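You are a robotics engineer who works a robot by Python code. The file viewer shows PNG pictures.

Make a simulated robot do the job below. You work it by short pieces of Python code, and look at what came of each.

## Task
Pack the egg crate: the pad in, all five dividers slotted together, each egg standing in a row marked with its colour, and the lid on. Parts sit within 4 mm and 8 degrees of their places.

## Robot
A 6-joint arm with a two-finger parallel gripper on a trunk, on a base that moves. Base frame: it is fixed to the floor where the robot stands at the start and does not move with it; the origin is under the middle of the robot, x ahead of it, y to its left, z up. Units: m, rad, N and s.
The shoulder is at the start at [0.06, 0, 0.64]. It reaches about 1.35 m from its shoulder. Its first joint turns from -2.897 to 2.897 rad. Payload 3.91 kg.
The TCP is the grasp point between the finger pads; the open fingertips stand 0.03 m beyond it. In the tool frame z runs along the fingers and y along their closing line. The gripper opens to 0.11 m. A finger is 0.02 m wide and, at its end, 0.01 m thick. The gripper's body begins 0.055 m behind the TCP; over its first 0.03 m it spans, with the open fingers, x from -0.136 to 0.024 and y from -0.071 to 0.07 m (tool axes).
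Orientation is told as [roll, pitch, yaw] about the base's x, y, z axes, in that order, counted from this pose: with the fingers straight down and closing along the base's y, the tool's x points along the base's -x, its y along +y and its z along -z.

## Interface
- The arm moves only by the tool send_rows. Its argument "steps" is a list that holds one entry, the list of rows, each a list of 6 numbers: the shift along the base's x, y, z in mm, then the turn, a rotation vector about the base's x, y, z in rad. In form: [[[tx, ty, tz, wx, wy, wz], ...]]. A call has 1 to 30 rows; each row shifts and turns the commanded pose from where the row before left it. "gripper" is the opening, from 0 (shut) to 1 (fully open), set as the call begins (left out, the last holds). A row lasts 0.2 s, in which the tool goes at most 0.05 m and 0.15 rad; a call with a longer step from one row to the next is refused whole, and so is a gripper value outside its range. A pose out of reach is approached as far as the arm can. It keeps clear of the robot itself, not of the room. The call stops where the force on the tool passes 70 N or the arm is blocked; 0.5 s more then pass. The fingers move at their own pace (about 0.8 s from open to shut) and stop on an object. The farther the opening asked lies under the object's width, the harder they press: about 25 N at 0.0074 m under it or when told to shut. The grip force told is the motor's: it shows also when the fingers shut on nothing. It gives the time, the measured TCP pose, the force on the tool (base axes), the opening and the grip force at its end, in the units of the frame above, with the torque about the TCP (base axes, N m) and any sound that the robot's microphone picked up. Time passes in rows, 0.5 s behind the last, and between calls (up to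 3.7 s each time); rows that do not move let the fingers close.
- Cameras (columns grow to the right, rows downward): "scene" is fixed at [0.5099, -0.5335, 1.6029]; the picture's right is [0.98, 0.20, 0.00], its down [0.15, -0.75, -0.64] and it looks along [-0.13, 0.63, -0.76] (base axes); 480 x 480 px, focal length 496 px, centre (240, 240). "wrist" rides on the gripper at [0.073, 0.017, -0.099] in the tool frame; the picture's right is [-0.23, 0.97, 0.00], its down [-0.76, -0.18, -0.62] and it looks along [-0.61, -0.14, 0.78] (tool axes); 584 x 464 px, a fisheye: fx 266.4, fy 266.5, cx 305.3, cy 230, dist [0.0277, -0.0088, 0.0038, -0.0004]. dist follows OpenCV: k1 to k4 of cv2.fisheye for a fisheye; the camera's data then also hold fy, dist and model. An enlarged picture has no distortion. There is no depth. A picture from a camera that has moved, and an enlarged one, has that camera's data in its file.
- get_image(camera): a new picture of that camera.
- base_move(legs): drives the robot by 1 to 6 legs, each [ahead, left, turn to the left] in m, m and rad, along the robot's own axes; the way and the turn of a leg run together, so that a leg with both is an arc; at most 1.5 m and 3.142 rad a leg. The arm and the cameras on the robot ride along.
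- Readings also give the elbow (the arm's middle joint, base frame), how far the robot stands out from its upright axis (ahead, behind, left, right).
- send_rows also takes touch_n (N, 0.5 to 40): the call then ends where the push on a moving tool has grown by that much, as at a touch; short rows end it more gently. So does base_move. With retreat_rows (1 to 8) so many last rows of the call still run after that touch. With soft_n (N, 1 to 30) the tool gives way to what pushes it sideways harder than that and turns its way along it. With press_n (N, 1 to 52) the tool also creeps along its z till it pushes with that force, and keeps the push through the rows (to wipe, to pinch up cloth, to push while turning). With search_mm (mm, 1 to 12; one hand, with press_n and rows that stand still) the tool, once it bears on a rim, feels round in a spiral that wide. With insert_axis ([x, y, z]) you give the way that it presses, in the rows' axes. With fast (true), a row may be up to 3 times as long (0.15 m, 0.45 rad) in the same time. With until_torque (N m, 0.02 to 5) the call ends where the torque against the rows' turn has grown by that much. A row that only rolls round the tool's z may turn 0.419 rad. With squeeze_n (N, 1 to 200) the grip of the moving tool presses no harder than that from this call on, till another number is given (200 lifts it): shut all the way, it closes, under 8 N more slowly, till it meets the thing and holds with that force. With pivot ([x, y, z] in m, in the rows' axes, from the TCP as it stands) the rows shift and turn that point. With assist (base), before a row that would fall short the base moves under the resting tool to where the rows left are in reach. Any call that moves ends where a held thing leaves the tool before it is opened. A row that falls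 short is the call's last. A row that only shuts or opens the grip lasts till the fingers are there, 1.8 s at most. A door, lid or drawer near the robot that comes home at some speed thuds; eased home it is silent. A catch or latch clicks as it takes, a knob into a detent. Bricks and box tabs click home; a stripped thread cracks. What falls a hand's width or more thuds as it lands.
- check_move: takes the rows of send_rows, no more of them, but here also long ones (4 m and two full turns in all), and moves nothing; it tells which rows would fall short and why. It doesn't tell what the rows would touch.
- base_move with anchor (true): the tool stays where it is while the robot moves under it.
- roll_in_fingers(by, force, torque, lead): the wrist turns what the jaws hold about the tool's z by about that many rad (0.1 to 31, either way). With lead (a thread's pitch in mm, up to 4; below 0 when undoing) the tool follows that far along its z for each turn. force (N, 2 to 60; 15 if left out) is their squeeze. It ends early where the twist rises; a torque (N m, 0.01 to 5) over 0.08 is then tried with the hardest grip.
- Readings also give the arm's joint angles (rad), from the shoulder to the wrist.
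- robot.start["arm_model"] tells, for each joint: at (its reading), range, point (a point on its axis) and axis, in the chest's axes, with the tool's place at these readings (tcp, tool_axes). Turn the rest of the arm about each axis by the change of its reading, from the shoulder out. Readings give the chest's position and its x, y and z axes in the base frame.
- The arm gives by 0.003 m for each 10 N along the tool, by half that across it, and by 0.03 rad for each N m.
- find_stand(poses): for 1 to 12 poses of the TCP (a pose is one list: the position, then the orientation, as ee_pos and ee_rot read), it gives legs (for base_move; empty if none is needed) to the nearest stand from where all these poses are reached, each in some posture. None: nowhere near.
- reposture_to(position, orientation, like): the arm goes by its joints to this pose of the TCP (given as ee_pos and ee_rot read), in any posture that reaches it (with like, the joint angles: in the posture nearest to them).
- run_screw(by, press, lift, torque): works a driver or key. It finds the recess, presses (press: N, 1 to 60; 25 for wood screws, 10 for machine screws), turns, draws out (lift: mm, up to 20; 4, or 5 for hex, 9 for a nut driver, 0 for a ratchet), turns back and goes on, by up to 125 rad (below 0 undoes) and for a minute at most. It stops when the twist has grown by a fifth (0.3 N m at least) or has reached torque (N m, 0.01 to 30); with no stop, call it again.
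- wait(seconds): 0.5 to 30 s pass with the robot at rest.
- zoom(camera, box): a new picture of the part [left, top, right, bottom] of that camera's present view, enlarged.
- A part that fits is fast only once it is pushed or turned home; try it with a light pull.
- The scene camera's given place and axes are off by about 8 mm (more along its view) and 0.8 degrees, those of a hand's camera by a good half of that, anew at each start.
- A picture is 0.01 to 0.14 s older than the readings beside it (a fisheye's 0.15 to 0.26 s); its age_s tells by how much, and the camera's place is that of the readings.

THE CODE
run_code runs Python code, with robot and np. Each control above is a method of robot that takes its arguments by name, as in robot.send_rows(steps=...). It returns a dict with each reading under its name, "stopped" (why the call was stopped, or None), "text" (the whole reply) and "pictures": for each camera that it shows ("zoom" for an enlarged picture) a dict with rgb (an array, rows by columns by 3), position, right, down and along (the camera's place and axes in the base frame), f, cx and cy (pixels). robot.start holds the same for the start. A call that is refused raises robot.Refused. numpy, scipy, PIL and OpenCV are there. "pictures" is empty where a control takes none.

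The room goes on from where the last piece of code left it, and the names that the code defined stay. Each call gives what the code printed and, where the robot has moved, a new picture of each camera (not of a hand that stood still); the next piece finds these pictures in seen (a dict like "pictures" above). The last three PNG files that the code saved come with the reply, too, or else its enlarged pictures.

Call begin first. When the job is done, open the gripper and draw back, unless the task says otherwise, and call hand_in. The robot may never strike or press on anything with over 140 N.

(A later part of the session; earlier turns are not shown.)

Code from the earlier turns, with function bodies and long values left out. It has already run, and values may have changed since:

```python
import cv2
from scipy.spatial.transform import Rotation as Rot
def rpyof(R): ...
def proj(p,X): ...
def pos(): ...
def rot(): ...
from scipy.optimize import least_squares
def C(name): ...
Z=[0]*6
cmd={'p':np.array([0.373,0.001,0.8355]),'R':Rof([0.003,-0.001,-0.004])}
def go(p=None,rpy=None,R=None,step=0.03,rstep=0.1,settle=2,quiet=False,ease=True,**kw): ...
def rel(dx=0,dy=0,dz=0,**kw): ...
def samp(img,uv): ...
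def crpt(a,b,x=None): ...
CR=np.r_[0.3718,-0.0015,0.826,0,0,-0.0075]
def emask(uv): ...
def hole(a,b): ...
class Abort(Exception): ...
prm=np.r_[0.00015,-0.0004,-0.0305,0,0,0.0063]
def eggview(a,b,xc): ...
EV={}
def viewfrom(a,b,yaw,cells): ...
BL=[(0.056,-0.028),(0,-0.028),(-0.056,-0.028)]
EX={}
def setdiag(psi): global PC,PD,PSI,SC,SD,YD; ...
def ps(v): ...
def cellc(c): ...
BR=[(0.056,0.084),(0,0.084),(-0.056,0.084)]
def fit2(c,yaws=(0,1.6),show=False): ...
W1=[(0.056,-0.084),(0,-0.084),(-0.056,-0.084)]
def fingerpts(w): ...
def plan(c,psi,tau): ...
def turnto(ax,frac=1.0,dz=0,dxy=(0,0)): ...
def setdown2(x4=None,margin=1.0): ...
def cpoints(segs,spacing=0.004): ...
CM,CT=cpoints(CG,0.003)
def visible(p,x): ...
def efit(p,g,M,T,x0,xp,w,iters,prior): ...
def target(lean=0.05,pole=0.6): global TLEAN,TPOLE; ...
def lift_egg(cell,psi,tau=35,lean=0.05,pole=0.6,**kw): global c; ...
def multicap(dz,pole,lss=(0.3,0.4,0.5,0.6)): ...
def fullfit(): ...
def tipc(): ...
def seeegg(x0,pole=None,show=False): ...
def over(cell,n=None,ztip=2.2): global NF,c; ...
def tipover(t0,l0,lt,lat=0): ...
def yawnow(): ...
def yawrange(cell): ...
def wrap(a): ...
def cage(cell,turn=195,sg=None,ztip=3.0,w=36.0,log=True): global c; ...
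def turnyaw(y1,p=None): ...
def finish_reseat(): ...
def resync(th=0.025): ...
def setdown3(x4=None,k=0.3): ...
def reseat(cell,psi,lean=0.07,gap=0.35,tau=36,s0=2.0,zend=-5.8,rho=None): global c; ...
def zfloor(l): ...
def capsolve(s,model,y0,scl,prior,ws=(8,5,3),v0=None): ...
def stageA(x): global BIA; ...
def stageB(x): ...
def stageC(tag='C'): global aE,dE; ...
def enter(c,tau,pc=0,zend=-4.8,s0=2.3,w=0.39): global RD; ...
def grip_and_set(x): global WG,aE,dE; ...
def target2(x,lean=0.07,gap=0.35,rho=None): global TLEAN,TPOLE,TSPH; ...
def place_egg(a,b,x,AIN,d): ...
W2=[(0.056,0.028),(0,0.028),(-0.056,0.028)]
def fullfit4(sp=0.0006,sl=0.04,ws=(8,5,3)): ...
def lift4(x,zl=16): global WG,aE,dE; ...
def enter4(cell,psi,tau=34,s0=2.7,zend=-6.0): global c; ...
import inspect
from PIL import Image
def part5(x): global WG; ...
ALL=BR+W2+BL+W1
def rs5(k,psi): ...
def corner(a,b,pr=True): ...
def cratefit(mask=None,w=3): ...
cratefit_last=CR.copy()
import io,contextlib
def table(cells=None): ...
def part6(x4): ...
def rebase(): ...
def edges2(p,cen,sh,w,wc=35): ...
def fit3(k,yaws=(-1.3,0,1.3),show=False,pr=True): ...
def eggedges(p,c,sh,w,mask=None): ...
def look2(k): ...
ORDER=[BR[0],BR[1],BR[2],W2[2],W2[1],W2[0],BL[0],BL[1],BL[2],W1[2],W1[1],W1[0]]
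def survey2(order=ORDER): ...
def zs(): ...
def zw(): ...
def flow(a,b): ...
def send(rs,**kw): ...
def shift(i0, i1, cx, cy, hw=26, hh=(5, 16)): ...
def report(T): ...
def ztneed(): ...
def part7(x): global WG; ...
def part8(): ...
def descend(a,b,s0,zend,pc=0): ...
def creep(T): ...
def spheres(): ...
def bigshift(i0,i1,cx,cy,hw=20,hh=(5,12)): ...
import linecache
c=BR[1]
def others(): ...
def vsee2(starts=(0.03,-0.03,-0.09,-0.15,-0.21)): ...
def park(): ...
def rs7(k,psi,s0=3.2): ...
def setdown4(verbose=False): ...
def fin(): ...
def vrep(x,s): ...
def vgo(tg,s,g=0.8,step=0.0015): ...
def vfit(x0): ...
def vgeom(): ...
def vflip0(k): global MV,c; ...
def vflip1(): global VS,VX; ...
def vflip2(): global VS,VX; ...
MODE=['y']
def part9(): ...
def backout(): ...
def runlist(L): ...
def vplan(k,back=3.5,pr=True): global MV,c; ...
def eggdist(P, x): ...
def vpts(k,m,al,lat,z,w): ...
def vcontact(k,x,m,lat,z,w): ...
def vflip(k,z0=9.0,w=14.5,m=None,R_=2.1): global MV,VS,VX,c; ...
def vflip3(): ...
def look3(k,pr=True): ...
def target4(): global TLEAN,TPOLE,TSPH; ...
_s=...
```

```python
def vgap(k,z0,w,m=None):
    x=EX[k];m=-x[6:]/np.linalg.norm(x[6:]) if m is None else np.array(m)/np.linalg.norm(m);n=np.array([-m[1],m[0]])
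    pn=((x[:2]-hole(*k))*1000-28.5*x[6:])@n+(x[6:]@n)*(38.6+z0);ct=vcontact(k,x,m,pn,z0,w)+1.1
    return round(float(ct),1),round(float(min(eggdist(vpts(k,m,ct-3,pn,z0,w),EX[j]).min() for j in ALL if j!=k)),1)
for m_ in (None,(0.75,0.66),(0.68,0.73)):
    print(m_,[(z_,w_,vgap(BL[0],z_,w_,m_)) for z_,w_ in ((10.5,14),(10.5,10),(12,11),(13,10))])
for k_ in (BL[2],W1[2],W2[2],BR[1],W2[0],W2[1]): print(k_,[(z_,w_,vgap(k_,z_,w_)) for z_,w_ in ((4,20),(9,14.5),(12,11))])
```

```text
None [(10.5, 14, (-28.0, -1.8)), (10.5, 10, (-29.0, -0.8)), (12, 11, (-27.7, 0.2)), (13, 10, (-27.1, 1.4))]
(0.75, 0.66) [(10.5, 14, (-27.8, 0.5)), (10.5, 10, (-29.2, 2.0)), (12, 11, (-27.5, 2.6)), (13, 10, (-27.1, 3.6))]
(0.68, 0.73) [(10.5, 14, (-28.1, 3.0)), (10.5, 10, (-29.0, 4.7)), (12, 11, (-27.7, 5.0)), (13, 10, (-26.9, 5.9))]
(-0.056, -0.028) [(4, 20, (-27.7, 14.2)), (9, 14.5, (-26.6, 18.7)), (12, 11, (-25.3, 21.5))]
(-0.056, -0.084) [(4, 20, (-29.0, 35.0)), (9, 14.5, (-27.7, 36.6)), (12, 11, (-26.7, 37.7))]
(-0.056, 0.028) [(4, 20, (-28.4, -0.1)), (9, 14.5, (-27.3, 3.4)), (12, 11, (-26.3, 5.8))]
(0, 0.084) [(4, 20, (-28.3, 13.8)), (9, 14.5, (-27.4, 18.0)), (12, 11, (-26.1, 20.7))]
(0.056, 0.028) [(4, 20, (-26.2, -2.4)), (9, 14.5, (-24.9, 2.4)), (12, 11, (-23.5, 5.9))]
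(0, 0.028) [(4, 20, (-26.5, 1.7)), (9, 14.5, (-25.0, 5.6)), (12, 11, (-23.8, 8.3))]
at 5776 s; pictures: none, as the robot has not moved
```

```python
vflip(BL[0],z0=10.5,w=13,m=(0.7,0.71),R_=2.3)
look3(BL[2]);vflip(BL[2],z0=4,w=20,R_=2.3)
```

```text
== (0.056, -0.028) m [0.7  0.71] pole 1.2 1.8 contact -28.2 gap 2.6
   V [-30.8   2.7  12.1] sphere [-2.5  0.3] lean [-0.228  0.031] pole [ 1.6 -0.2] (72, 72) [ 0.   0.4 -0.1]
   V [-28.9   1.5  11. ] sphere [-2.5  0.4] lean [-0.228  0.032] pole [ 1.6 -0.2] (72, 72) [ 0.1  0.1 -0. ]
   V [-27.3   0.5  11.1] sphere [-2.5  0.4] lean [-0.229  0.03 ] pole [ 1.6 -0.2] (71, 72) [-0.2  0.1 -0.2]
   V [-25.9  -0.8  10.3] sphere [-1.8 -0.5] lean [-0.201 -0.009] pole [ 1.8 -0.3] (71, 72) [-0.2 -0.3  0.2]
   V [-23.7  -0.3  11.6] sphere [-1.1 -0.3] lean [-0.165  0.001] pole [ 1.8 -0.3] (70, 71) [-0.1 -0.   0. ]
   V [-21.3  -0.1  11.6] sphere [ 0.  -0.1] lean [-0.105  0.009] pole [ 1.9 -0.3] (69, 72) [-0.1  0.3  0.1]
   V [-20.1  -0.1  12.9] sphere [ 0.1 -0.2] lean [-0.107  0.005] pole [ 2.  -0.3] (69, 69) [-0.1  0.1 -0. ]
   V [-18.4  -0.6  12.9] sphere [ 0.8 -0.4] lean [-0.066 -0.004] pole [ 2.  -0.3] (68, 69) [ 0.1 -0.2 -0.2]
   pushed 4.2
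   V [-15.5  -0.8  14. ] sphere [ 1.7 -0.6] lean [-0.02  -0.015] pole [ 2.  -0.3] (58, 60) [-0.  -0.3  0.1]
   pushed 2.1
   V [-13.2  -0.6  14.1] sphere [ 2.3 -0.4] lean [ 0.029 -0.008] pole [ 1.7 -0.2] (56, 56) [-0.2 -0.1  0.1]
(0.056, -0.028) off [0.8 3.9] 4.0 lean [-0.018  0.088] deg 5.1 (was 5.1 ) dil 1.3 dz [-1.2 -1.7] inl 143 144
   sphere [1.2 2.2] pole [1.5 0.6]
   creep px [0.0, 0.0, 0.0, 0.0, 0.1, 0.1, -0.0, -0.0, 0.0, 0.1, 0.1, -0.0] median 0.0 crate [0. 0.]
(-0.056, -0.028) off [-4.3 -1.8] 4.6 lean [-0.164 -0.084] deg 10.5 (was 10.7 ) dil 0.2 dz [-0.4  0.2 -1.8] inl 197 205
   sphere [-2.3 -1.3] pole [0.6 0.2]
== (-0.056, -0.028) m [0.89 0.46] pole 0.7 -0.1 contact -28.5 gap 12.4
   V [-30.7  -0.7   6. ] sphere [-2.7 -0.1] lean [-0.173 -0.031] pole [0.4 0.4] (72, 72) [-0.   0.2 -0.5]
   V [-27.9   1.    4.4] sphere [-2.5  0.4] lean [-0.165 -0.025] pole [0.5 0.8] (71, 72) [-0.   0.1  0.4]
   V [-26.4   0.6   4.8] sphere [-2.1  0.5] lean [-0.143 -0.016] pole [0.5 0.8] (72, 72) [0.1 0.1 0.1]
   V [-23.8   0.9   5.7] sphere [-1.1  0.9] lean [-0.087 -0.004] pole [0.5 0.9] (70, 72) [0.4 0.  0. ]
   touch [-0.6, 0.3, -1.0]
   V [-23.4   0.8   5. ] sphere [-0.7  0.9] lean [-0.063 -0.01 ] pole [0.4 1. ] (71, 72) [ 0.4 -0.8  1. ]
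   pushed 4.7
   V [-19.2   0.6   6.6] sphere [2.  2.1] lean [0.086 0.063] pole [0.5 1. ] (65, 65) [-0.   0.1 -0.1]
(-0.056, -0.028) off [0.7 4.2] 4.3 lean [0.021 0.132] deg 7.7 (was 7.2 ) dil 0.1 dz [ 0.6 -1.8] inl 136 141
   sphere [0.7 2.5] pole [0.3 0.1]
   creep px [0.0, -0.0, 0.0, 0.0, 0.0, 0.1, -0.0, -0.0, -0.2, 0.1, 0.0, 0.0] median 0.0 crate [0. 0.]
at 5880 s; pictures: scene, wrist, m.png
```

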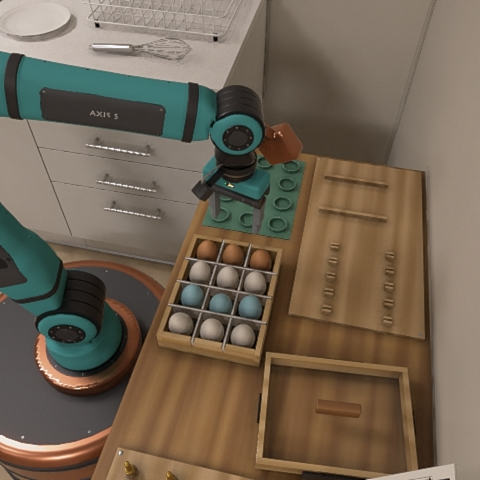

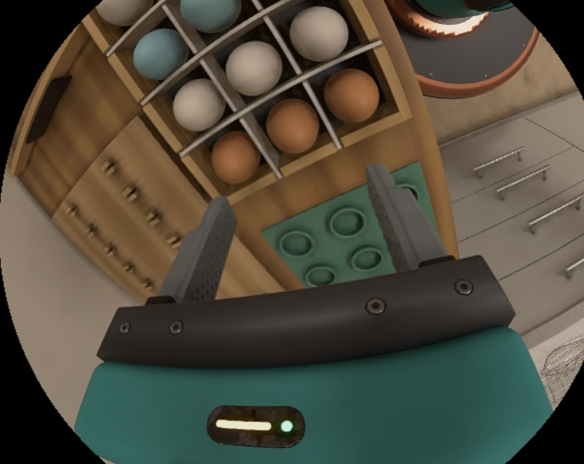

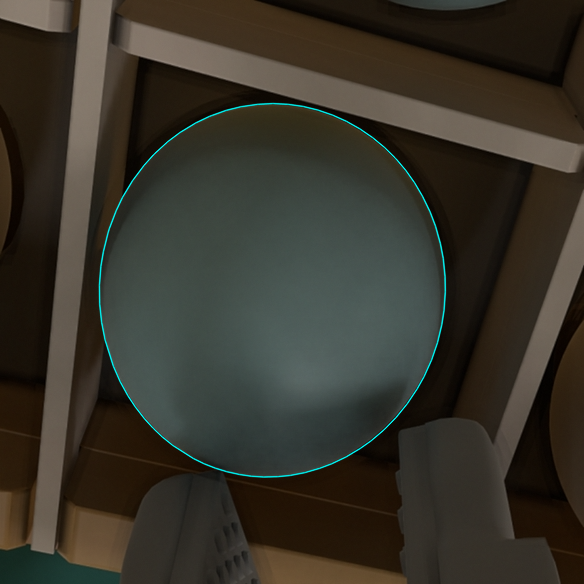

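```python
AIM=[np.array([0.02,0.085]),np.array([0.6,0.95])]
runlist([(BL[2],-135,'set'),(BL[0],-135,'set')])
```

```text
== (-0.056, -0.028) -135
section [-2.5  4.4] lean [-0.08  0.11]
   corner p,s,z [-1.2 -0.9 31.5] crate [ 0.37   -0.0018  0.8257 -0.0009]
   A bias p,z [0.11 0.06] (25, 30)
   in [[-0.3, 3.1, 1.2], [-0.6, 4.1, -1.7], [0.1, 4.0, -4.2, 'S', [-0.1, -0.4, 0.4]], [0.1, 3.9, -5.0], [-0.0, 3.6, -5.8]] 0.0403
   B sphere [-0.02  1.86] was [-1.25  2.23] lean [-0.022  0.098] was [-0.079  0.109] (29, 32)
   w 0.0377 0.0377 6.4 [0.03, 0.32, -0.64]
   full: shift p,s,z [0.2  0.32 0.37] lean change p,s [-0.009  0.051] inl 56 72
   full: shift p,s,z [0.04 0.23 0.11] lean change p,s [0.002 0.014] inl 59 72
   zt 3.0 gap 11.2 tries 12 off xy [-0.09  0.07] z 3.0 lean [0.019 0.079]
(-0.056, -0.028) off [1.  3.9] 4.0 lean [0.01 0.15] deg 8.6 (was 8.0 ) dil -0.4 dz [ 1.  -1.8] inl 141 144
   sphere [1.1 1.9] pole [ 1.  -0.8]
   creep px [0.1, -0.0, 0.0, 0.1, -0.0, -0.0, 0.8, 1.0, 0.9, 0.2, 0.1, -0.1] median 0.1 crate [0. 0.]
== (0.056, -0.028) -135
section [-3.   3.1] lean [-0.07  0.05]
   corner p,s,z [-3.7 -1.4 31.8] crate [ 0.3693 -0.002   0.8258 -0.0007]
   A bias p,z [0.7  0.68] (32, 32)
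   in [[-1.2, 3.3, 2.0], [0.1, 3.2, -2.0], [0.2, 3.0, -5.0], [-0.3, 2.3, -6.8, 'S', [-0.3, 0.7, 1.0]]] 0.0393
   B sphere [ 1.21 -1.45] was [-0.67  2.39] lean [ 0.024 -0.169] was [-0.075  0.05 ] (21, 29)
   w 0.0354 0.0306 4.1 [0.87, 0.88, 1.52]
ABORT slid
at 5965 s; pictures: scene, wrist, m.png
```

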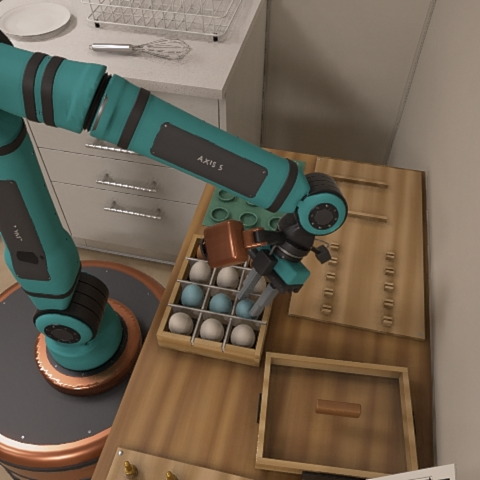

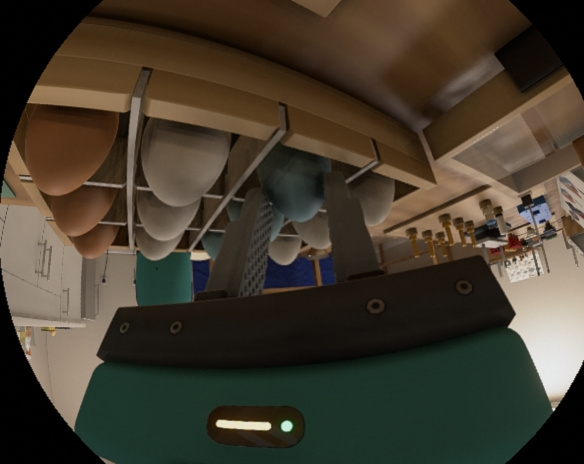

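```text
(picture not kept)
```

```python
send([Z]*3,gripper=0.385)
EX[c][6:]=[-0.17,-0.13];EX[c][:2]=np.array(hole(*c))+[-0.004,-0.003]
backout();look3(c)
print([plan(c,np.radians(p_),np.radians(34))[:4] for p_ in (45,135)])
```

```text
(0.056, -0.028) off [-1.  -3.1] 3.2 lean [-0.119 -0.171] deg 11.9 (was 11.6 ) dil 0.2 dz [-0.2  0.1] inl 135 143
   creep px [-0.0, -0.0, 0.0, 0.0, 0.1, 0.1, -2.2, -0.1, -0.1, 0.1, 0.1, 0.1] median 0.0 crate [0. 0.]
(0.056, -0.028) off [-0.8 -3. ] 3.1 lean [-0.126 -0.175] deg 12.3 (was 12.5 ) dil 0.2 dz [ 0.4 -0.4 -0.3] inl 205 214
   sphere [ 0.7 -2. ] pole [3.  1.2]
[(array([-1.3,  4.2]), array([-0.03,  0.21]), array([ 0. , 11.7]), (0.056, 0.028)), (array([4.2, 1.3]), array([0.21, 0.03]), array([0. , 7.1]), (0, -0.028))]
at 6000 s; pictures: scene, wrist, m.png
```

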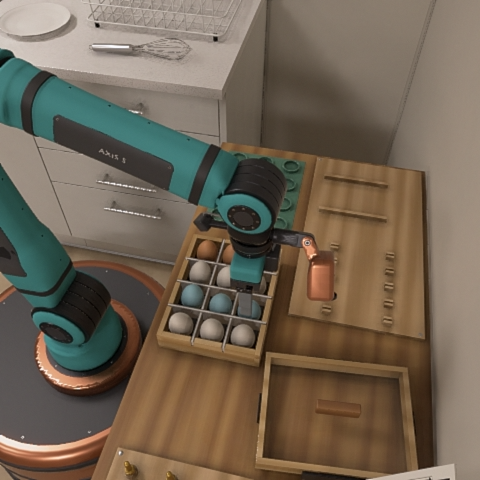

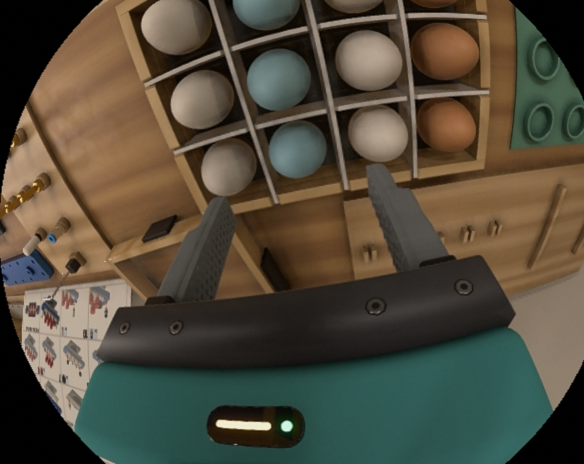

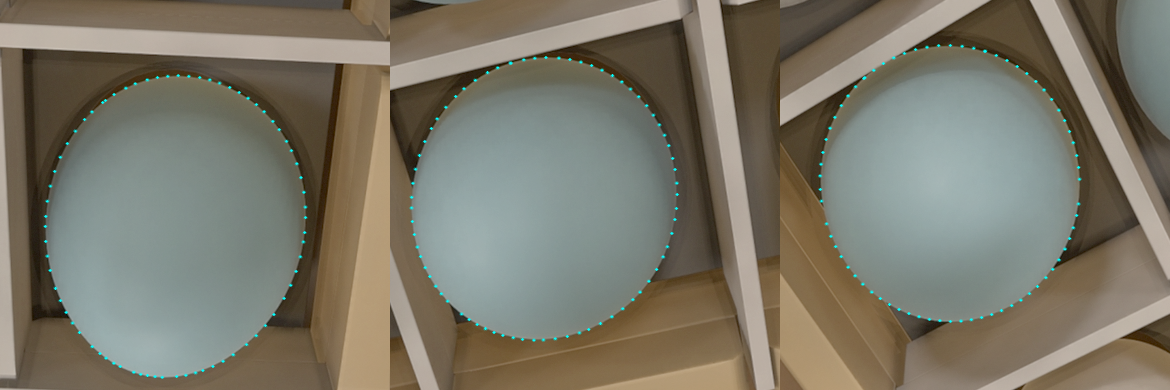

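```python
AIM=[np.array([-0.008,-0.058]),np.array([-0.2,-1.9])]
runlist([(BL[0],45,'set')])
```

```text
== (0.056, -0.028) 45
section [-1.3  4.2] lean [-0.03  0.21]
   corner p,s,z [-0.   7.3 29.8] crate [ 0.3707 -0.0026  0.8269 -0.0056]
   A bias p,z [ 0.04 -0.15] (31, 31)
   in [[-0.7, 3.1, 1.5], [-0.1, 4.3, -1.8], [-0.0, 3.3, -6.6]] 0.0422
   B sphere [-1.47  0.83] was [-1.91  0.91] lean [-0.018  0.206] was [-0.035  0.212] (27, 32)
   w 0.038 0.038 4.8 [0.25, -0.33, -0.49]
   full: shift p,s,z [ 0.09 -0.38  0.09] lean change p,s [-0.017  0.034] inl 65 72
   full: shift p,s,z [-0.01 -0.14 -0.11] lean change p,s [ 0.001 -0.007] inl 61 70
   zt 3.0 gap 9.7 tries 14 off xy [ 0.29 -0.18] z 3.9 lean [-0.01  -0.058]
(0.056, -0.028) off [-1.2 -3.5] 3.7 lean [-0.025 -0.099] deg 5.8 (was 5.9 ) dil 1.2 dz [-1.4 -1.4] inl 124 140
   sphere [-0.7 -3.3] pole [-0.2 -1.5]
   creep px [0.0, -0.0, 0.0, 0.0, 0.0, 0.0, -1.0, -1.0, -0.6, 0.0, 0.1, -0.0] median 0.0 crate [0. 0.]
at 6057 s; pictures: scene, wrist, m.png
```

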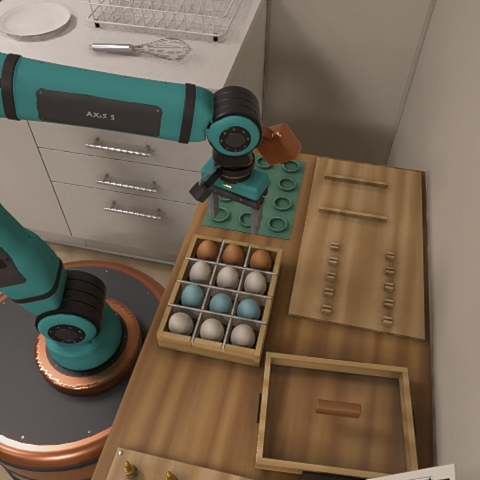

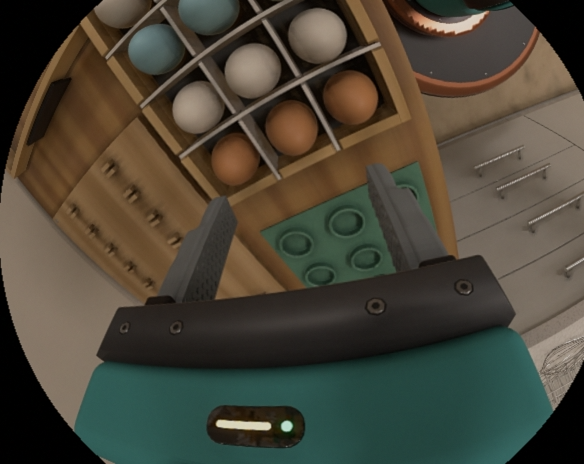

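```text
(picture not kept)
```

```python
def survey3(order=ORDER):
    for k in order: viewfrom(*k,0,[k])
    for k in order[::-1]: viewfrom(*k,1.3,[k])
    go([0.38,0.05,0.92],[0,0,0],step=0.02,rstep=0.13,settle=0,quiet=True)
    for k in order: viewfrom(*k,-1.3,[k])
    for k in ALL:
        if k not in order: continue
        o=np.degrees(np.hypot(*EX[k][6:]))
        with contextlib.redirect_stdout(io.StringIO()): EX[k]=fit2(k,(-1.3,0,1.3))
        print('%4.1f ->'%o,end=' ');EX[k]=fit3(k,(-1.3,0,1.3))
    print('spheres',[np.round((EX[k][:2]-hole(*k))*1000-10.5*EX[k][6:],1).tolist() for k in ALL])
    print('poles',[np.round((EX[k][:2]-hole(*k))*1000-28.5*EX[k][6:],1).tolist() for k in ALL])
    Image.new('RGB',(8,8)).save('m.png')
survey3()
```

```text
4.7 -> (0.056, 0.084) off [-0.9  3.7] 3.8 lean [-0.035  0.098] deg 6.0 (was 6.0 ) dil 0.9 dz [-0.7 -0.2 -0.8] inl 207 215
11.1 -> (0, 0.084) off [-2.   4.7] 5.1 lean [-0.054  0.228] deg 13.4 (was 13.4 ) dil 0.6 dz [-0.7 -0.1 -1.2] inl 192 208
 4.6 -> (-0.056, 0.084) off [0.6 3.8] 3.8 lean [0.022 0.112] deg 6.6 (was 6.3 ) dil 0.6 dz [-0.   0.7 -1.8] inl 203 216
 6.2 -> (0.056, 0.028) off [-1.4  3.7] 3.9 lean [-0.047  0.118] deg 7.3 (was 7.3 ) dil 0.4 dz [-0.   0.2 -0. ] inl 198 208
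 6.0 -> (0, 0.028) off [0.5 4.1] 4.2 lean [0.054 0.151] deg 9.2 (was 9.2 ) dil 0.3 dz [ 0.3  0.4 -0.6] inl 197 206
10.8 -> (-0.056, 0.028) off [1.  4.8] 4.9 lean [0.071 0.235] deg 14.0 (was 14.0 ) dil 0.4 dz [ 0.3 -0.3 -0.8] inl 204 206
 5.8 -> (0.056, -0.028) off [-1.5 -3.6] 4.0 lean [-0.034 -0.101] deg 6.1 (was 6.2 ) dil 0.5 dz [-0.5 -0.5 -0.4] inl 197 211
 6.2 -> (0, -0.028) off [ 1.7 -2.8] 3.3 lean [ 0.076 -0.097] deg 7.0 (was 7.2 ) dil 0.5 dz [-0.4 -0.3 -0.3] inl 210 216
 8.6 -> (-0.056, -0.028) off [1.4 4. ] 4.2 lean [0.014 0.151] deg 8.7 (was 7.9 ) dil 0.5 dz [ 0.1 -0.1 -3.2] inl 198 206
 2.4 -> (0.056, -0.084) off [-0.3 -2.4] 2.4 lean [-0.006 -0.061] deg 3.5 (was 3.8 ) dil 0.1 dz [ 0.9 -0.  -0.2] inl 208 214
 4.8 -> (0, -0.084) off [-1.2 -3. ] 3.2 lean [-0.044 -0.105] deg 6.5 (was 6.6 ) dil 0.3 dz [ 0.1 -0.4 -0.1] inl 209 216
11.9 -> (-0.056, -0.084) off [-4.  -2.5] 4.7 lean [-0.172 -0.166] deg 13.7 (was 14.0 ) dil -0.0 dz [ 0.5 -0.6 -0.5] inl 206 211
spheres [[0.1, 1.8], [-0.7, 1.7], [1.0, 2.3], [-0.5, 1.6], [0.4, 2.0], [0.7, 1.9], [-0.9, -3.4], [1.1, -2.4], [1.4, 2.0], [-0.2, -2.6], [-0.7, -2.5], [-2.2, -1.1]]
poles [[0.7, 0.1], [0.2, -2.4], [0.7, 0.2], [0.3, -0.5], [-0.6, -0.8], [-0.6, -2.3], [-0.3, -1.6], [-0.2, -0.7], [1.2, -0.7], [-0.1, -1.5], [0.1, -0.6], [0.9, 1.9]]
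at 6135 s; pictures: scene, wrist, m.png
```

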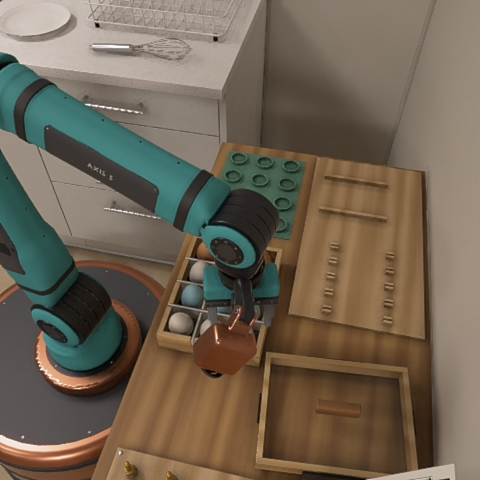

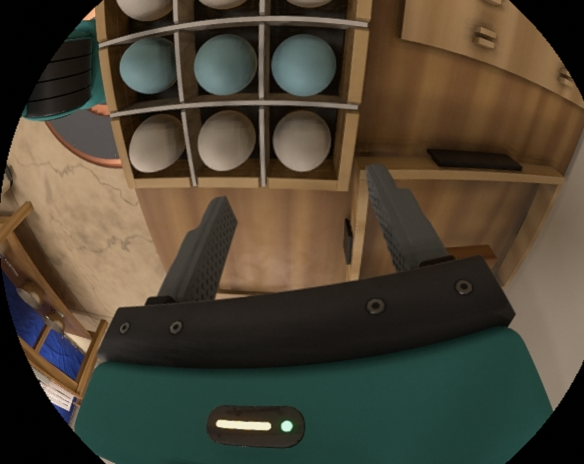

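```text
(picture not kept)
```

```python
prm[1]-=0.0003
def direct(k,psi,sg):
    global AIM
    psi_=np.radians(psi);sc=-np.array([np.cos(psi_),np.sin(psi_)]);rr=2.05 if k in BL else 1.85
    AIM=[np.array([0.006,sg*0.046])+0.012*sc,np.array([0.1,sg*rr])]
    MODE[0]='set'
    try: rs7(k,psi);ok=True
    except Abort as e_:
        print('ABORT',e_);ok=False
        if str(e_)=='shallow': backout()
    Image.new('RGB',(8,8)).save('m.png');return ok
direct(W1[2],45,-1) and direct(W2[2],-135,1) and direct(BR[1],-45,1)
```

```text
== (-0.056, -0.084) 45
section [1.1 4.9] lean [0.   0.24]
   corner p,s,z [ 0.8  7.  32.3] crate [ 0.3707 -0.0023  0.8266 -0.0059]
   A bias p,z [0.05 0.96] (22, 30)
   in [[0.2, 3.4, 1.2], [0.8, 3.5, -2.8], [-0.1, 3.2, -4.6], [-0.3, 3.4, -5.8, 'S', [0.0, -0.7, -0.1]]] 0.0394
   B sphere [0.15 2.01] was [0.97 2.11] lean [-0.038  0.224] was [0.004 0.239] (20, 30)
   w 0.0372 0.0372 6.9 [-0.13, 0.14, -0.85]
   full: shift p,s,z [-0.26 -0.77 -0.42] lean change p,s [0.01  0.004] inl 67 72
   full: shift p,s,z [-0.03 -0.1  -0.06] lean change p,s [-0.001 -0.005] inl 64 69
   zt 4.1 gap 2.5 tries 8 off xy [ 0.24 -0.02] z 4.9 lean [-0.002 -0.055]
(-0.056, -0.084) off [-2.2 -1.9] 2.9 lean [-0.1   -0.035] deg 6.0 (was 5.9 ) dil 0.7 dz [-0.4 -1.6] inl 138 144
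   sphere [-1.1 -1.6] pole [ 0.7 -0.9]
   creep px [0.0, 0.0, 0.0, 0.0, -0.0, 0.0, 0.0, 0.1, -0.1, 0.1, 0.0, 0.9] median 0.0 crate [0. 0.]
== (-0.056, 0.028) -135
section [-2.8  5.6] lean [-0.12  0.22]
   corner p,s,z [-1.1 -1.3 30. ] crate [ 0.3697 -0.0025  0.826  -0.0042]
   A bias p,z [0.5  0.49] (30, 31)
   in [[-1.0, 3.7, 1.6], [0.2, 3.5, -1.9], [-0.1, 3.1, -5.2], [-0.1, 3.1, -5.9]] 0.0399
   B sphere [0.23 2.07] was [-1.09  2.08] lean [-0.043  0.208] was [-0.115  0.216] (20, 28)
   w 0.0375 0.0375 6.6 [0.06, -0.2, -0.26]
   full: shift p,s,z [0.25 0.52 0.39] lean change p,s [-0.008  0.032] inl 69 70
   full: shift p,s,z [0.01 0.06 0.08] lean change p,s [0.001 0.001] inl 70 72
   zt 4.3 gap 0.8 tries 6 off xy [ 0.21 -0.03] z 4.7 lean [0.016 0.052]
(-0.056, 0.028) off [-0.5  3.5] 3.6 lean [-0.027  0.092] deg 5.5 (was 5.5 ) dil 0.6 dz [ 0.1 -0.5] inl 144 144
   sphere [0.2 2.5] pole [0.7 0.9]
   creep px [-0.0, -0.0, -0.5, -0.1, -0.4, 0.1, -0.9, -0.1, 0.1, 0.1, 0.1, -0.3] median -0.05 crate [0. 0.]
== (0, 0.084) -45
section [2.1 5.3] lean [0.12 0.2 ]
   corner p,s,z [-1.5  2.8 33.9] crate [ 0.3703 -0.0034  0.8256 -0.0023]
   A bias p,z [0.1  0.89] (8, 29)
   in [[0.3, 3.4, 1.6], [0.4, 2.8, -2.7], [-0.7, 2.6, -4.5, 'S', [0.4, 0.2, 0.3]], [-0.2, 2.8, -4.8, 'S', [0.1, 1.1, 0.5]], [-0.5, 2.9, -4.8, 'S', [0.0, 0.5, 0.6]], [-0.6, 3.4, -5.1, 'S', [0.0, -0.2, -0.5]]] 0.0395
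ABORT shallow
(0, 0.084) off [-1.5  4.8] 5.1 lean [-0.031  0.274] deg 15.8 (was 15.7 ) dil 1.0 dz [-0.1 -1.7] inl 136 144
   creep px [0.1, 0.0, 0.0, 0.1, 0.0, 0.0, 0.0, 0.0, 0.1, 0.1, 0.1, -0.1] median 0.0 crate [0. 0.]
at 6283 s; pictures: scene, wrist, m.png
```

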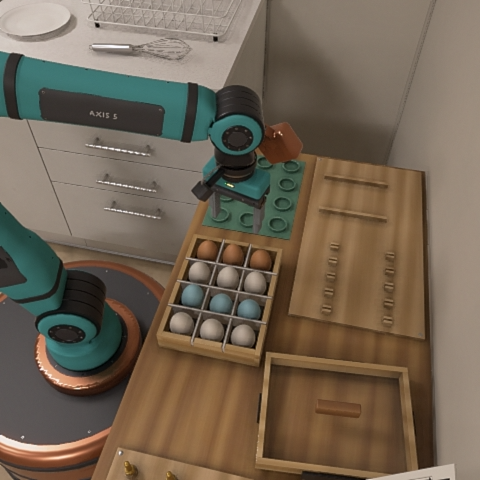

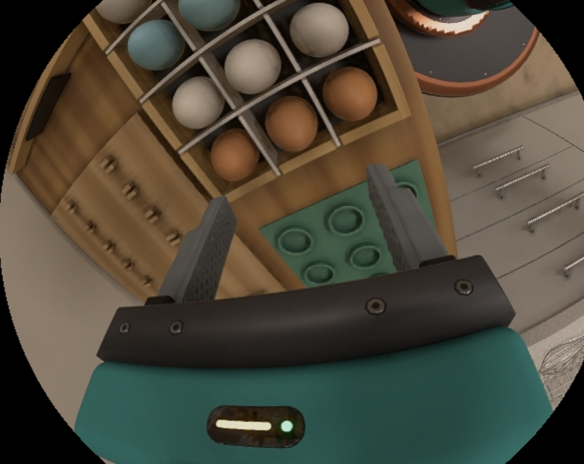

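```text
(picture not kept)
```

```python
def enter4(cell,psi,tau=34,s0=2.7,zend=-6.0):
    global c
    c=cell;setdiag(psi);target4();x=EX[c];sec=ps(x[:2]+0.005*x[6:]-cellc(c))*1000
    print('section',np.round(sec,1),'lean',np.round(ps(x[6:]),2))
    turnyaw(psi)
    q=enter(c,np.radians(tau),pc=sec[0]*0.8,s0=s0,zend=zend,w=0.386)
    if q[2]>(-4.8 if sec[1]>3.5 else -5.2): raise Abort('shallow')
direct(BR[1],-45,1) and direct(W2[1],-135,1) and direct(BL[2],-135,1)
```

```text
== (0, 0.084) -45
section [2.8 5.2] lean [0.17 0.22]
   corner p,s,z [ 1.5  3.7 33.5] crate [ 0.3706 -0.0043  0.8247 -0.0028]
   A bias p,z [-0.05  0.93] (22, 31)
   in [[0.6, 3.2, 1.7], [0.3, 4.2, -1.9], [-0.2, 3.5, -5.2], [-0.1, 2.8, -5.6, 'S', [0.2, -1.4, -0.2]]] 0.0419
   B sphere [-0.1   1.88] was [0.8  1.58] lean [0.127 0.23 ] was [0.172 0.215] (11, 24)
   w 0.0386 0.0386 5.5 [-0.11, -0.05, -0.99]
   full: shift p,s,z [ 0.11  0.8  -0.21] lean change p,s [0.075 0.045] inl 71 72
   full: shift p,s,z [-0.05  0.16  0.19] lean change p,s [-0.006  0.004] inl 68 72
   zt 10.1 gap 0.4 tries 5 off xy [-0.05 -0.03] z 11.0 lean [-0.007  0.05 ]
(0, 0.084) off [-0.6  4.7] 4.7 lean [0.001 0.131] deg 7.5 (was 7.7 ) dil 0.3 dz [0.5 0.1] inl 136 142
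   sphere [0. 3.] pole [0.  0.7]
   creep px [0.2, -1.2, 0.0, -0.5, -0.5, -0.8, 0.0, 0.0, 0.2, -0.0, -0.8, -0.4] median -0.2 crate [1. 0.]
== (0, 0.028) -135
section [-2.9  4. ] lean [-0.07  0.14]
   corner p,s,z [-6.3  0.9 32.3] crate [ 0.3691 -0.0024  0.8259 -0.0067]
   A bias p,z [0.37 0.26] (26, 31)
   in [[-1.1, 3.7, 0.7], [-1.2, 3.6, -2.4], [0.0, 2.2, -5.7, 'S', [1.0, 0.0, 0.0]]] 0.0399
   B sphere [-0.44  2.14] was [-1.33  1.87] lean [-0.035  0.174] was [-0.069  0.145] (18, 28)
   w 0.0376 0.0376 6.3 [0.23, 0.11, -0.61]
   full: shift p,s,z [0.59 0.66 0.68] lean change p,s [-0.058  0.051] inl 66 70
   full: shift p,s,z [0.04 0.13 0.1 ] lean change p,s [0.005 0.007] inl 67 68
   zt 6.4 gap 3.2 tries 4 off xy [ 0.14 -0.02] z 6.6 lean [0.016 0.055]
(0, 0.028) off [-0.4  4.3] 4.3 lean [-0.019  0.133] deg 7.7 (was 7.5 ) dil 1.3 dz [-0.9 -1.8] inl 140 144
   sphere [0.3 2.6] pole [0.6 0.2]
   creep px [0.1, 0.3, 0.0, 0.3, 1.0, 0.1, -0.1, -0.1, -0.1, 0.2, 0.1, 0.2] median 0.1 crate [0. 0.]
== (-0.056, -0.028) -135
section [-1.9  4.8] lean [-0.1   0.12]
   corner p,s,z [-2.  -0.1 31.4] crate [ 0.3707 -0.0035  0.8264  0.001 ]
   A bias p,z [-0.53 -0.51] (25, 31)
   in [[-0.9, 2.9, 1.4], [-0.8, 2.7, -1.2], [0.1, 3.3, -5.9, 'S', [-0.2, -0.3, -0.3]]] 0.0432
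   B sphere [0.65 1.81] was [-0.64  2.68] lean [-0.026  0.095] was [-0.097  0.117] (23, 27)
   w 0.0371 0.0371 5.8 [0.23, 0.66, -0.33]
   full: shift p,s,z [0.26 0.49 0.59] lean change p,s [-0.003  0.081] inl 59 71
   full: shift p,s,z [0.07 0.41 0.28] lean change p,s [0.006 0.02 ] inl 59 70
   zt 3.2 gap 9.3 tries 14 off xy [-0.09  0.26] z 3.3 lean [0.015 0.049]
(-0.056, -0.028) off [0.9 4.4] 4.5 lean [-0.001  0.123] deg 7.0 (was 6.6 ) dil 1.1 dz [-0.8 -2.6] inl 142 144
   sphere [1.1 3.1] pole [1.1 0.9]
   creep px [-0.0, -0.0, 0.0, 0.0, -0.1, -0.1, -0.0, -0.1, 0.2, -0.0, -0.1, -0.0] median 0.0 crate [0. 0.]
at 6453 s; pictures: scene, wrist, m.png
```

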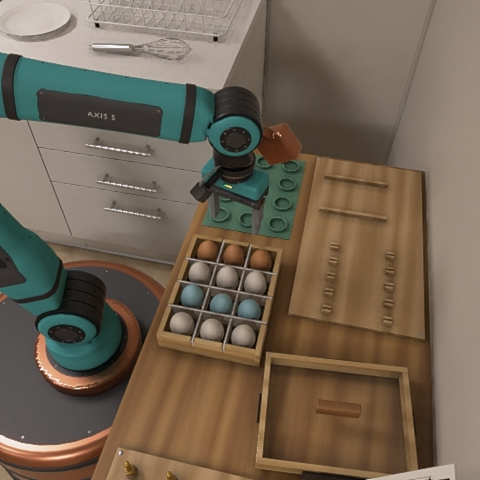

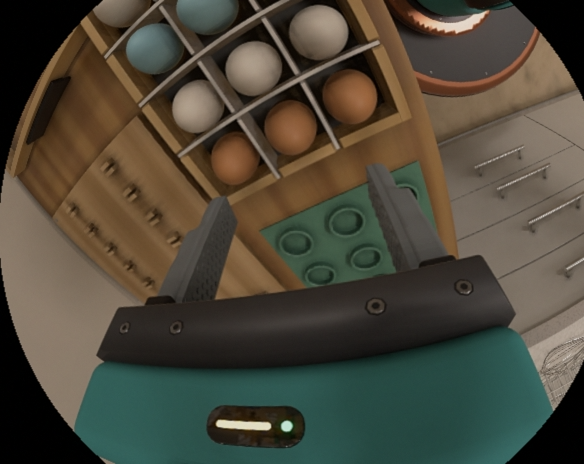

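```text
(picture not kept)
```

```python
print(CM.shape,np.unique(np.round(CM[:,2],4)))
alongx=np.abs(CT[:,0])>0.9;alongy=np.abs(CT[:,1])>0.9
print('x-edges at y',np.unique(np.round(CM[alongx,1],4),return_counts=True));print('y-edges at x',np.unique(np.round(CM[alongy,0],4),return_counts=True))
LAB=np.full(len(CM),-1)
for i,y_ in enumerate((-0.056,0,0.056)): LAB[alongx&(np.abs(CM[:,1]-y_)<0.003)]=i
for i,x_ in enumerate((-0.028,0.028)): LAB[alongy&(np.abs(CM[:,0]-x_)<0.003)]=3+i
print(np.unique(LAB,return_counts=True))
def wallfit(x0=None,s=None,pr=False):
    s=C('al') if s is None else s;g=cv2.GaussianBlur(s['rgb'].astype(np.float32),(0,0),0.6);H,W=g.shape[:2]
    vis=visible(s,CR);M,T,L=CM[vis],CT[vis],LAB[vis];y=np.r_[cratefit_last if x0 is None else x0,DOFF]
    prior=np.r_[0.003,0.003,0.002,0.004,0.004,0.004,[0.001]*5];yp=np.r_[CR,np.zeros(5)]
    def pts(y,M,L):
        Q=M.copy();d=np.r_[y[6:],0][L];Q[:,1]+=np.where((L>=0)&(L<3),d,0);Q[:,0]+=np.where(L>=3,d,0)
        return Rot.from_euler('xyz',y[3:6]).apply(Q)+y[:3]
    for it in range(4):
        R=Rot.from_euler('xyz',y[3:6]);P=pts(y,M,L);uv=proj(s,P);t=proj(s,P+R.apply(T)*0.0005)-uv;t/=np.linalg.norm(t,axis=1)[:,None];nn=np.c_[-t[:,1],t[:,0]]
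        ww=2.5 if it<2 else 1.75;o=np.arange(-ww-1,ww+1.01,0.25)
        I=np.mean([samp(g,uv[:,None]+nn[:,None]*o[None,:,None]+t[:,None]*k) for k in (-1.5,0,1.5)],0)
        G=np.linalg.norm(I[:,4:]-I[:,:-4],axis=-1);oo=o[2:-2];j=G.argmax(1)
        ok=(G.max(1)>2)&(j>0)&(j<len(oo)-1)&(uv[:,0]>6)&(uv[:,0]<W-6)&(uv[:,1]>6)&(uv[:,1]<H-6)&emask(uv);q=uv+nn*oo[j][:,None]
        f=lambda z:np.r_[((proj(s,pts(z,M[ok],L[ok]))-q[ok])*nn[ok]).sum(1)/0.4,(z-yp)/prior]
        r=least_squares(f,y,loss='cauchy',x_scale=0.001,max_nfev=12);y=r.x
    res=np.abs(r.fun[:ok.sum()]*0.4)<0.7
    if pr: print('walls',np.round((y[:3]-cratefit_last[:3])*1000,2),np.round(y[3:6],4),'div',np.round(y[6:]*1000,2),'inl',int(res[L[ok]<0].sum()),int((L[ok]<0).sum()),int(res.sum()),int(ok.sum()))
    return y
DOFF=np.zeros(5)
for p_,yw in (([0.42,0,0.96],0),([0.37,0.04,0.96],1.57),([0.37,-0.04,0.96],-1.57),([0.41,0.0,0.92],0),([0.378,0.028,0.905],0),([0.372,0.036,0.905],1.3)):
    if abs(yw-rpyof(cmd['R'])[2])>2.5: go([0.38,0,0.96],[0,0,0],step=0.02,rstep=0.14,settle=0,quiet=True)
    go(p_,[0,0,yw],step=0.02,rstep=0.13,settle=4,quiet=True,gripper=1.0);cratefit();wallfit(pr=True)
```

```text
(980, 3) [-0.0005  0.    ]
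x-edges at y (array([-0.121 , -0.112 , -0.058 , -0.055 , -0.0019,  0.0011,  0.0542,  0.0572,  0.112 ,  0.121 ]), array([53, 47, 48, 48, 48, 48, 48, 48, 47, 53]))
y-edges at x (array([-0.093 , -0.084 , -0.0294, -0.0264,  0.0262,  0.0292,  0.084 ,  0.093 ]), array([68, 62, 58, 58, 58, 58, 62, 68]))
(array([-1,  0,  1,  2,  3,  4]), array([460,  96,  96,  96, 116, 116]))
walls [-0.43 -0.16 -0.07] [ 0.0023 -0.0007 -0.004 ] div [ 0.28 -0.09  0.18  0.31  0.76] inl 283 283 742 742
walls [-0.47 -0.56  0.02] [ 0.0034  0.0041 -0.0049] div [0.74 0.33 0.42 0.31 0.87] inl 225 229 606 610
walls [-0.17 -0.02 -0.02] [-0.001   0.0011 -0.0052] div [ 0.43 -0.11  0.07  0.1   0.64] inl 221 231 598 614
walls [-0.33 -0.12 -0.09] [ 0.0023 -0.0005 -0.0042] div [ 0.24 -0.14  0.16  0.15  0.69] inl 233 242 679 689
walls [-0.13 -0.07 -0.03] [ 0.0027  0.0023 -0.0037] div [ 0.26 -0.05  0.03  0.23  0.72] inl 280 308 633 666
walls [-0.35 -0.07 -0.14] [ 0.0013  0.0041 -0.005 ] div [ 0.51 -0.03  0.04  0.16  0.84] inl 221 224 563 567
at 6477 s; pictures: scene, wrist
```

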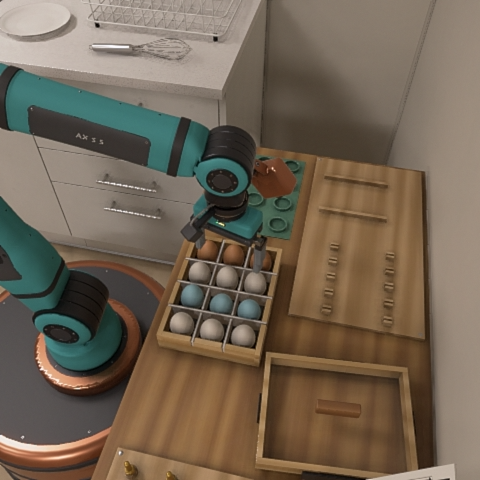

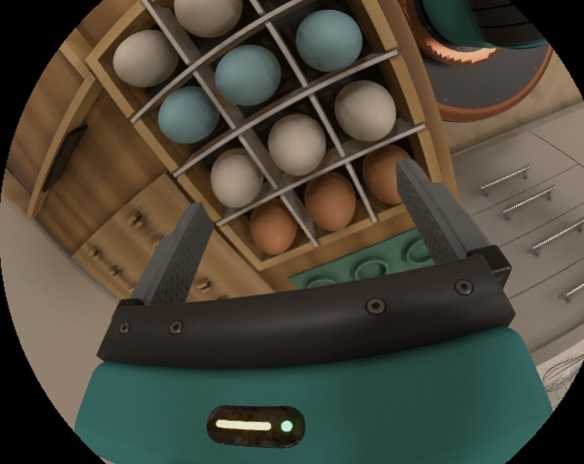

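```python
def viewfrom(a,b,yaw,cells):
    tg=crpt(a,b)+Rot.from_euler('z',yaw).apply([0.008,0,0])
    go([tg[0]-0.002,tg[1],0.905],[0,0,yaw],gripper=0.7,step=0.02,settle=4,quiet=True)
    cratefit();xc=wallfit()[:6]
    for k in cells: EV[k,round(yaw,1)]=eggview(*k,xc)
go([0.38,0.05,0.93],[0,0,0],step=0.02,rstep=0.13,settle=0,quiet=True)
survey3()
for sg in (1,-1): print(sg,[round(float((EX[k][1]-k[1])*1000-10.5*EX[k][7]),2) for k in ALL if EX[k][7]*sg>0.05])
```

```text
6.0 -> (0.056, 0.084) off [-0.8  4.3] 4.4 lean [-0.028  0.124] deg 7.3 (was 7.1 ) dil 0.3 dz [ 0.7  0.7 -1.1] inl 201 212
 7.5 -> (0, 0.084) off [-0.7  5. ] 5.0 lean [-0.002  0.14 ] deg 8.0 (was 8.1 ) dil 0.5 dz [-0.5  0.2 -0.3] inl 199 206
 6.6 -> (-0.056, 0.084) off [1.5 4.1] 4.3 lean [0.06  0.132] deg 8.3 (was 8.2 ) dil 0.5 dz [-0.5 -0.  -1. ] inl 200 215
 7.3 -> (0.056, 0.028) off [-1.2  4.6] 4.8 lean [-0.043  0.152] deg 9.1 (was 8.9 ) dil 0.3 dz [ 0.3  0.1 -0.6] inl 193 205
 7.7 -> (0, 0.028) off [-0.5  4.2] 4.2 lean [-0.015  0.131] deg 7.6 (was 7.4 ) dil 0.8 dz [-0.5 -0.4 -1.1] inl 195 205
 5.5 -> (-0.056, 0.028) off [-0.3  3.9] 3.9 lean [-0.03  0.1 ] deg 6.0 (was 5.8 ) dil 0.4 dz [ 0.2  0.1 -0.8] inl 202 206
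 6.1 -> (0.056, -0.028) off [-0.2 -3.2] 3.2 lean [ 0.004 -0.114] deg 6.6 (was 6.9 ) dil 0.2 dz [ 0.5  0.3 -0. ] inl 201 213
 7.0 -> (0, -0.028) off [ 3.  -2.1] 3.6 lean [ 0.13  -0.094] deg 9.2 (was 9.3 ) dil 0.2 dz [0.  0.3 0.4] inl 212 215
 7.0 -> (-0.056, -0.028) off [0.5 4.4] 4.5 lean [-0.    0.12] deg 6.9 (was 6.7 ) dil 0.5 dz [ 0.6 -0.3 -0.4] inl 201 210
 3.5 -> (0.056, -0.084) off [ 0.8 -2.4] 2.5 lean [ 0.032 -0.071] deg 4.5 (was 4.8 ) dil 0.4 dz [ 0.8 -0.1 -0.3] inl 212 212
 6.5 -> (0, -0.084) off [-1.  -3.1] 3.3 lean [-0.042 -0.124] deg 7.5 (was 7.6 ) dil 0.4 dz [-0.4  0.2 -0.2] inl 208 215
 6.0 -> (-0.056, -0.084) off [-1.6 -1.5] 2.2 lean [-0.107 -0.05 ] deg 6.8 (was 7.5 ) dil -0.8 dz [ 1.5  3.2 -5.4] inl 208 216
spheres [[0.2, 2.5], [0.0, 3.2], [1.6, 2.6], [-0.3, 2.5], [0.1, 2.5], [0.4, 2.8], [-0.0, -2.5], [1.9, -1.4], [0.8, 3.1], [0.5, -2.1], [-0.6, -2.1], [-0.5, -1.0]]
poles [[0.7, 0.3], [0.1, 0.7], [0.5, 0.3], [0.5, -0.2], [0.4, 0.1], [1.0, 1.0], [-0.1, -0.5], [-0.5, 0.3], [0.8, 1.0], [-0.1, -0.9], [0.2, 0.1], [1.4, -0.1]]
1 [3.04, 3.5, 2.69, 3.01, 2.78, 2.83, 3.19]
-1 [-2.01, -1.1, -1.63, -1.83]
at 6556 s; pictures: scene, wrist, m.png
```

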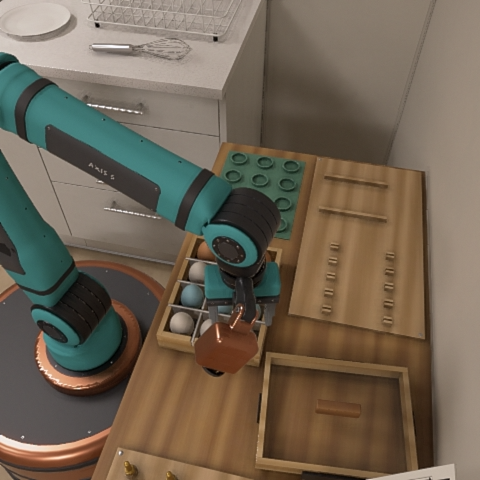

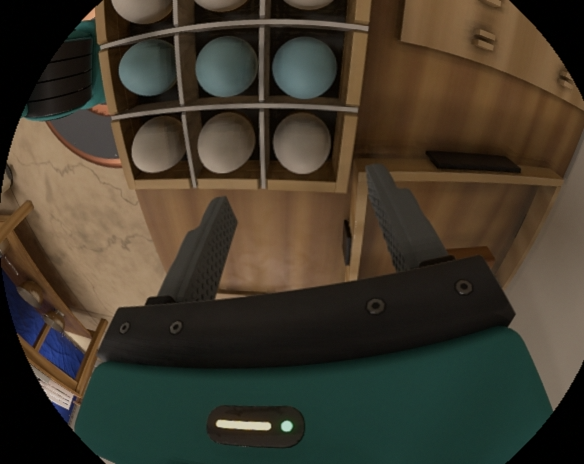

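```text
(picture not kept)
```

```python
prm[0]=-0.00015;prm[1]=0.00055
_s=_s.replace("want=0.0","want=0.008*n[0]").replace("if abs(ln-want)<0.012","if abs(ln-want)<0.011")
linecache.cache['vf4']=(len(_s),None,_s.splitlines(True),'vf4');exec(compile(_s,'vf4','exec'))
def quiet_flip(k,**kw):
    buf=io.StringIO();ok=True
    try:
        with contextlib.redirect_stdout(buf): vflip(k,**kw)
    except Abort as e_: print('ABORT',e_);ok=False
    L=buf.getvalue().split('\n');print('\n'.join(L if not ok else [L[0]]+[l for l in L[1:-7] if 'touch' in l or '!!' in l]+L[-7:-1]))
    Image.new('RGB',(8,8)).save('m.png');return ok
for k_ in (BL[2],W2[2],W2[0],W2[1]): print(k_,[(z_,w_,vgap(k_,z_,w_,(0,-1))) for z_,w_ in ((7,16),(9,14.5),(12,11))])
quiet_flip(BL[2],m=(0,-1),z0=9,w=14.5,R_=2.4) and quiet_flip(W2[2],m=(0.1,-1),z0=9,w=14.5,R_=2.3)
```

```text
(-0.056, -0.028) [(7, 16, (-27.6, 4.5)), (9, 14.5, (-26.6, 6.1)), (12, 11, (-25.4, 8.3))]
(-0.056, 0.028) [(7, 16, (-26.6, 5.4)), (9, 14.5, (-25.8, 6.9)), (12, 11, (-24.4, 9.4))]
(0.056, 0.028) [(7, 16, (-27.4, 4.9)), (9, 14.5, (-26.6, 6.3)), (12, 11, (-25.5, 8.5))]
(0, 0.028) [(7, 16, (-26.9, 6.2)), (9, 14.5, (-26.1, 7.7)), (12, 11, (-25.0, 9.8))]
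== (-0.056, -0.028) m [ 0. -1.] pole -0.7 0.6 contact -26.6 gap 6.1
   V [-22.2   0.7  10.4] sphere [-1.6  0.6] lean [-0.072  0.012] pole [-0.3  0.4] (68, 71) [ 0.2 -0.1  0.2]
   pushed 5.4
   V [-17.6   0.7  11. ] sphere [ 2.4 -1.4] lean [ 0.137 -0.07 ] pole [-0.1 -0.2] (56, 58) [-0.2  0.1  0.2]
(-0.056, -0.028) off [-2.3 -3.2] 4.0 lean [-0.1   -0.145] deg 10.1 (was 9.9 ) dil 0.2 dz [0.2 0.2] inl 133 140
   sphere [-1.3 -2. ] pole [0.5 0.6]
   creep px [0.0, 0.0, 0.0, 0.0, 0.0, 0.0, -0.0, -0.0, -1.9, 0.1, 0.0, -0.0] median 0.0 crate [0. 0.]
ABORT not over
== (-0.056, 0.028) m [ 0.1 -1. ] pole -0.6 -0.1 contact -25.8 gap 6.1
   V [-28.4   0.6  11.5] sphere [-2.3  0.2] lean [-0.094 -0.012] pole [-0.7  0.4] (72, 72) [0.1 0.1 0. ]
   V [-25.3  -0.9   8. ] sphere [-2.  0.] lean [-0.081 -0.028] pole [-0.6  0.5] (70, 70) [0.  0.3 0.2]
   V [-25.3  -0.3   9.1] sphere [-2.4  0.3] lean [-0.097 -0.014] pole [-0.6  0.5] (70, 70) [ 0.1 -0.3  0.4]
   V [-24.1  -0.5   8.5] sphere [-1.6 -0.2] lean [-0.058 -0.041] pole [-0.6  0.5] (70, 71) [-0.2  0.2  0.2]
   V [-23.9   0.5   9.1] sphere [-1.5 -0.3] lean [-0.059 -0.043] pole [-0.5  0.4] (69, 72) [ 0.  -0.   0.3]
   V [-23.9   1.1   9.2] sphere [-1.5 -0.3] lean [-0.052 -0.044] pole [-0.6  0.4] (69, 72) [-0.2  0.   0. ]
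   V [-23.8   1.7   9.4] sphere [-1.5 -0.4] lean [-0.049 -0.045] pole [-0.6  0.4] (68, 72) [-0.1  0.   0. ]
   V [-23.8   2.3   9.6] sphere [-0.5  0.3] lean [-0.03  -0.162] pole [-0.   3.2] (11, 35) [-0.1  0.1  0.5]
   V [-23.6   2.9   9.8] sphere [ 4.1 -0. ] lean [-0.254 -0.163] pole [8.6 2.9] (25, 39) [ 0.3  0.4 -0.3]
   V [-23.6   3.5  10. ] sphere [ 4.1 -0.2] lean [-0.249 -0.143] pole [8.6 2.4] (27, 38) [ 0.1 -0.3  0.2]
   pushed 12.3
   V [-11.2   3.7  13.1] sphere [ 5.8 -1.2] lean [-0.535 -0.022] pole [15.5 -0.8] (19, 32) [ 0.1  0.2 -0.1]
   pushed 25.0
   V [13.6  4.4 18.2] sphere [7.2 0.6] lean [-0.809 -0.133] pole [21.8  3. ] (15, 20) [0.2 0.1 0.4]
   pushed 37.2
   V [50.2  4.6 27.8] sphere [9.4 2.2] lean [-1.089 -0.425] pole [29.   9.9] (16, 22) [ 0.1 -0.3  0.3]
at 6622 s; pictures: scene, wrist, m.png
```

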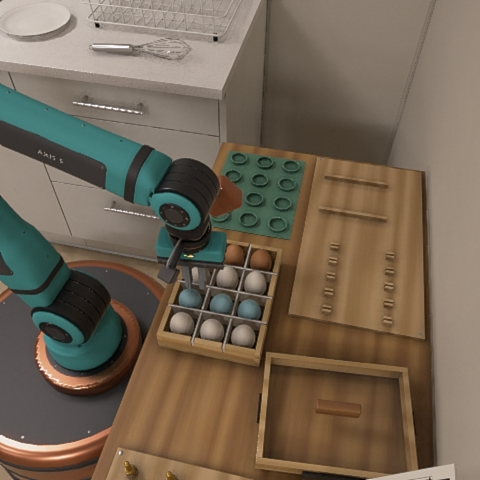

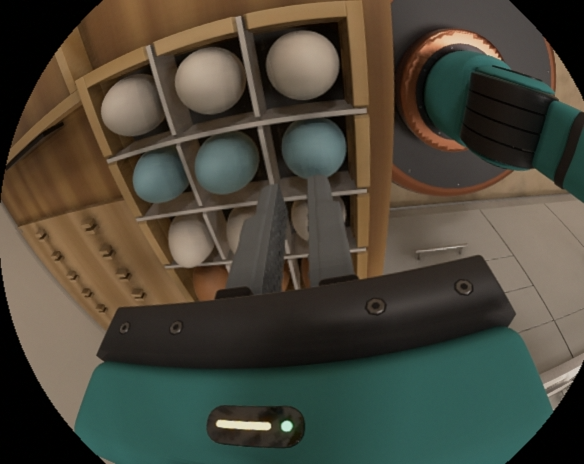

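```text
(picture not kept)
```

```python
import time, linecache
print(pos(), rot())
rebase()
rel(dz=25)
print(pos(), rot())
import inspect
```

```text
[ 0.3241 -0.0237  0.8852] [[ 0.099  -0.9951 -0.0041]
 [-0.9949 -0.0991  0.0207]
 [-0.021   0.002  -0.9998]]
t 6623.3 cmd [ 0.3256 -0.0237  0.9087] err [-2.   0.1  1.2] rot [0.002, -0.021, 1.67] F [-0.27, 0.45, 0.41] T [0.02, 0.01, 0.0] w 0.0143 ff 0.0  
[ 0.3236 -0.0236  0.9099] [[ 0.099  -0.9951 -0.0041]
 [-0.9949 -0.0991  0.0207]
 [-0.021   0.002  -0.9998]]
at 6623 s; pictures: scene, wrist
```

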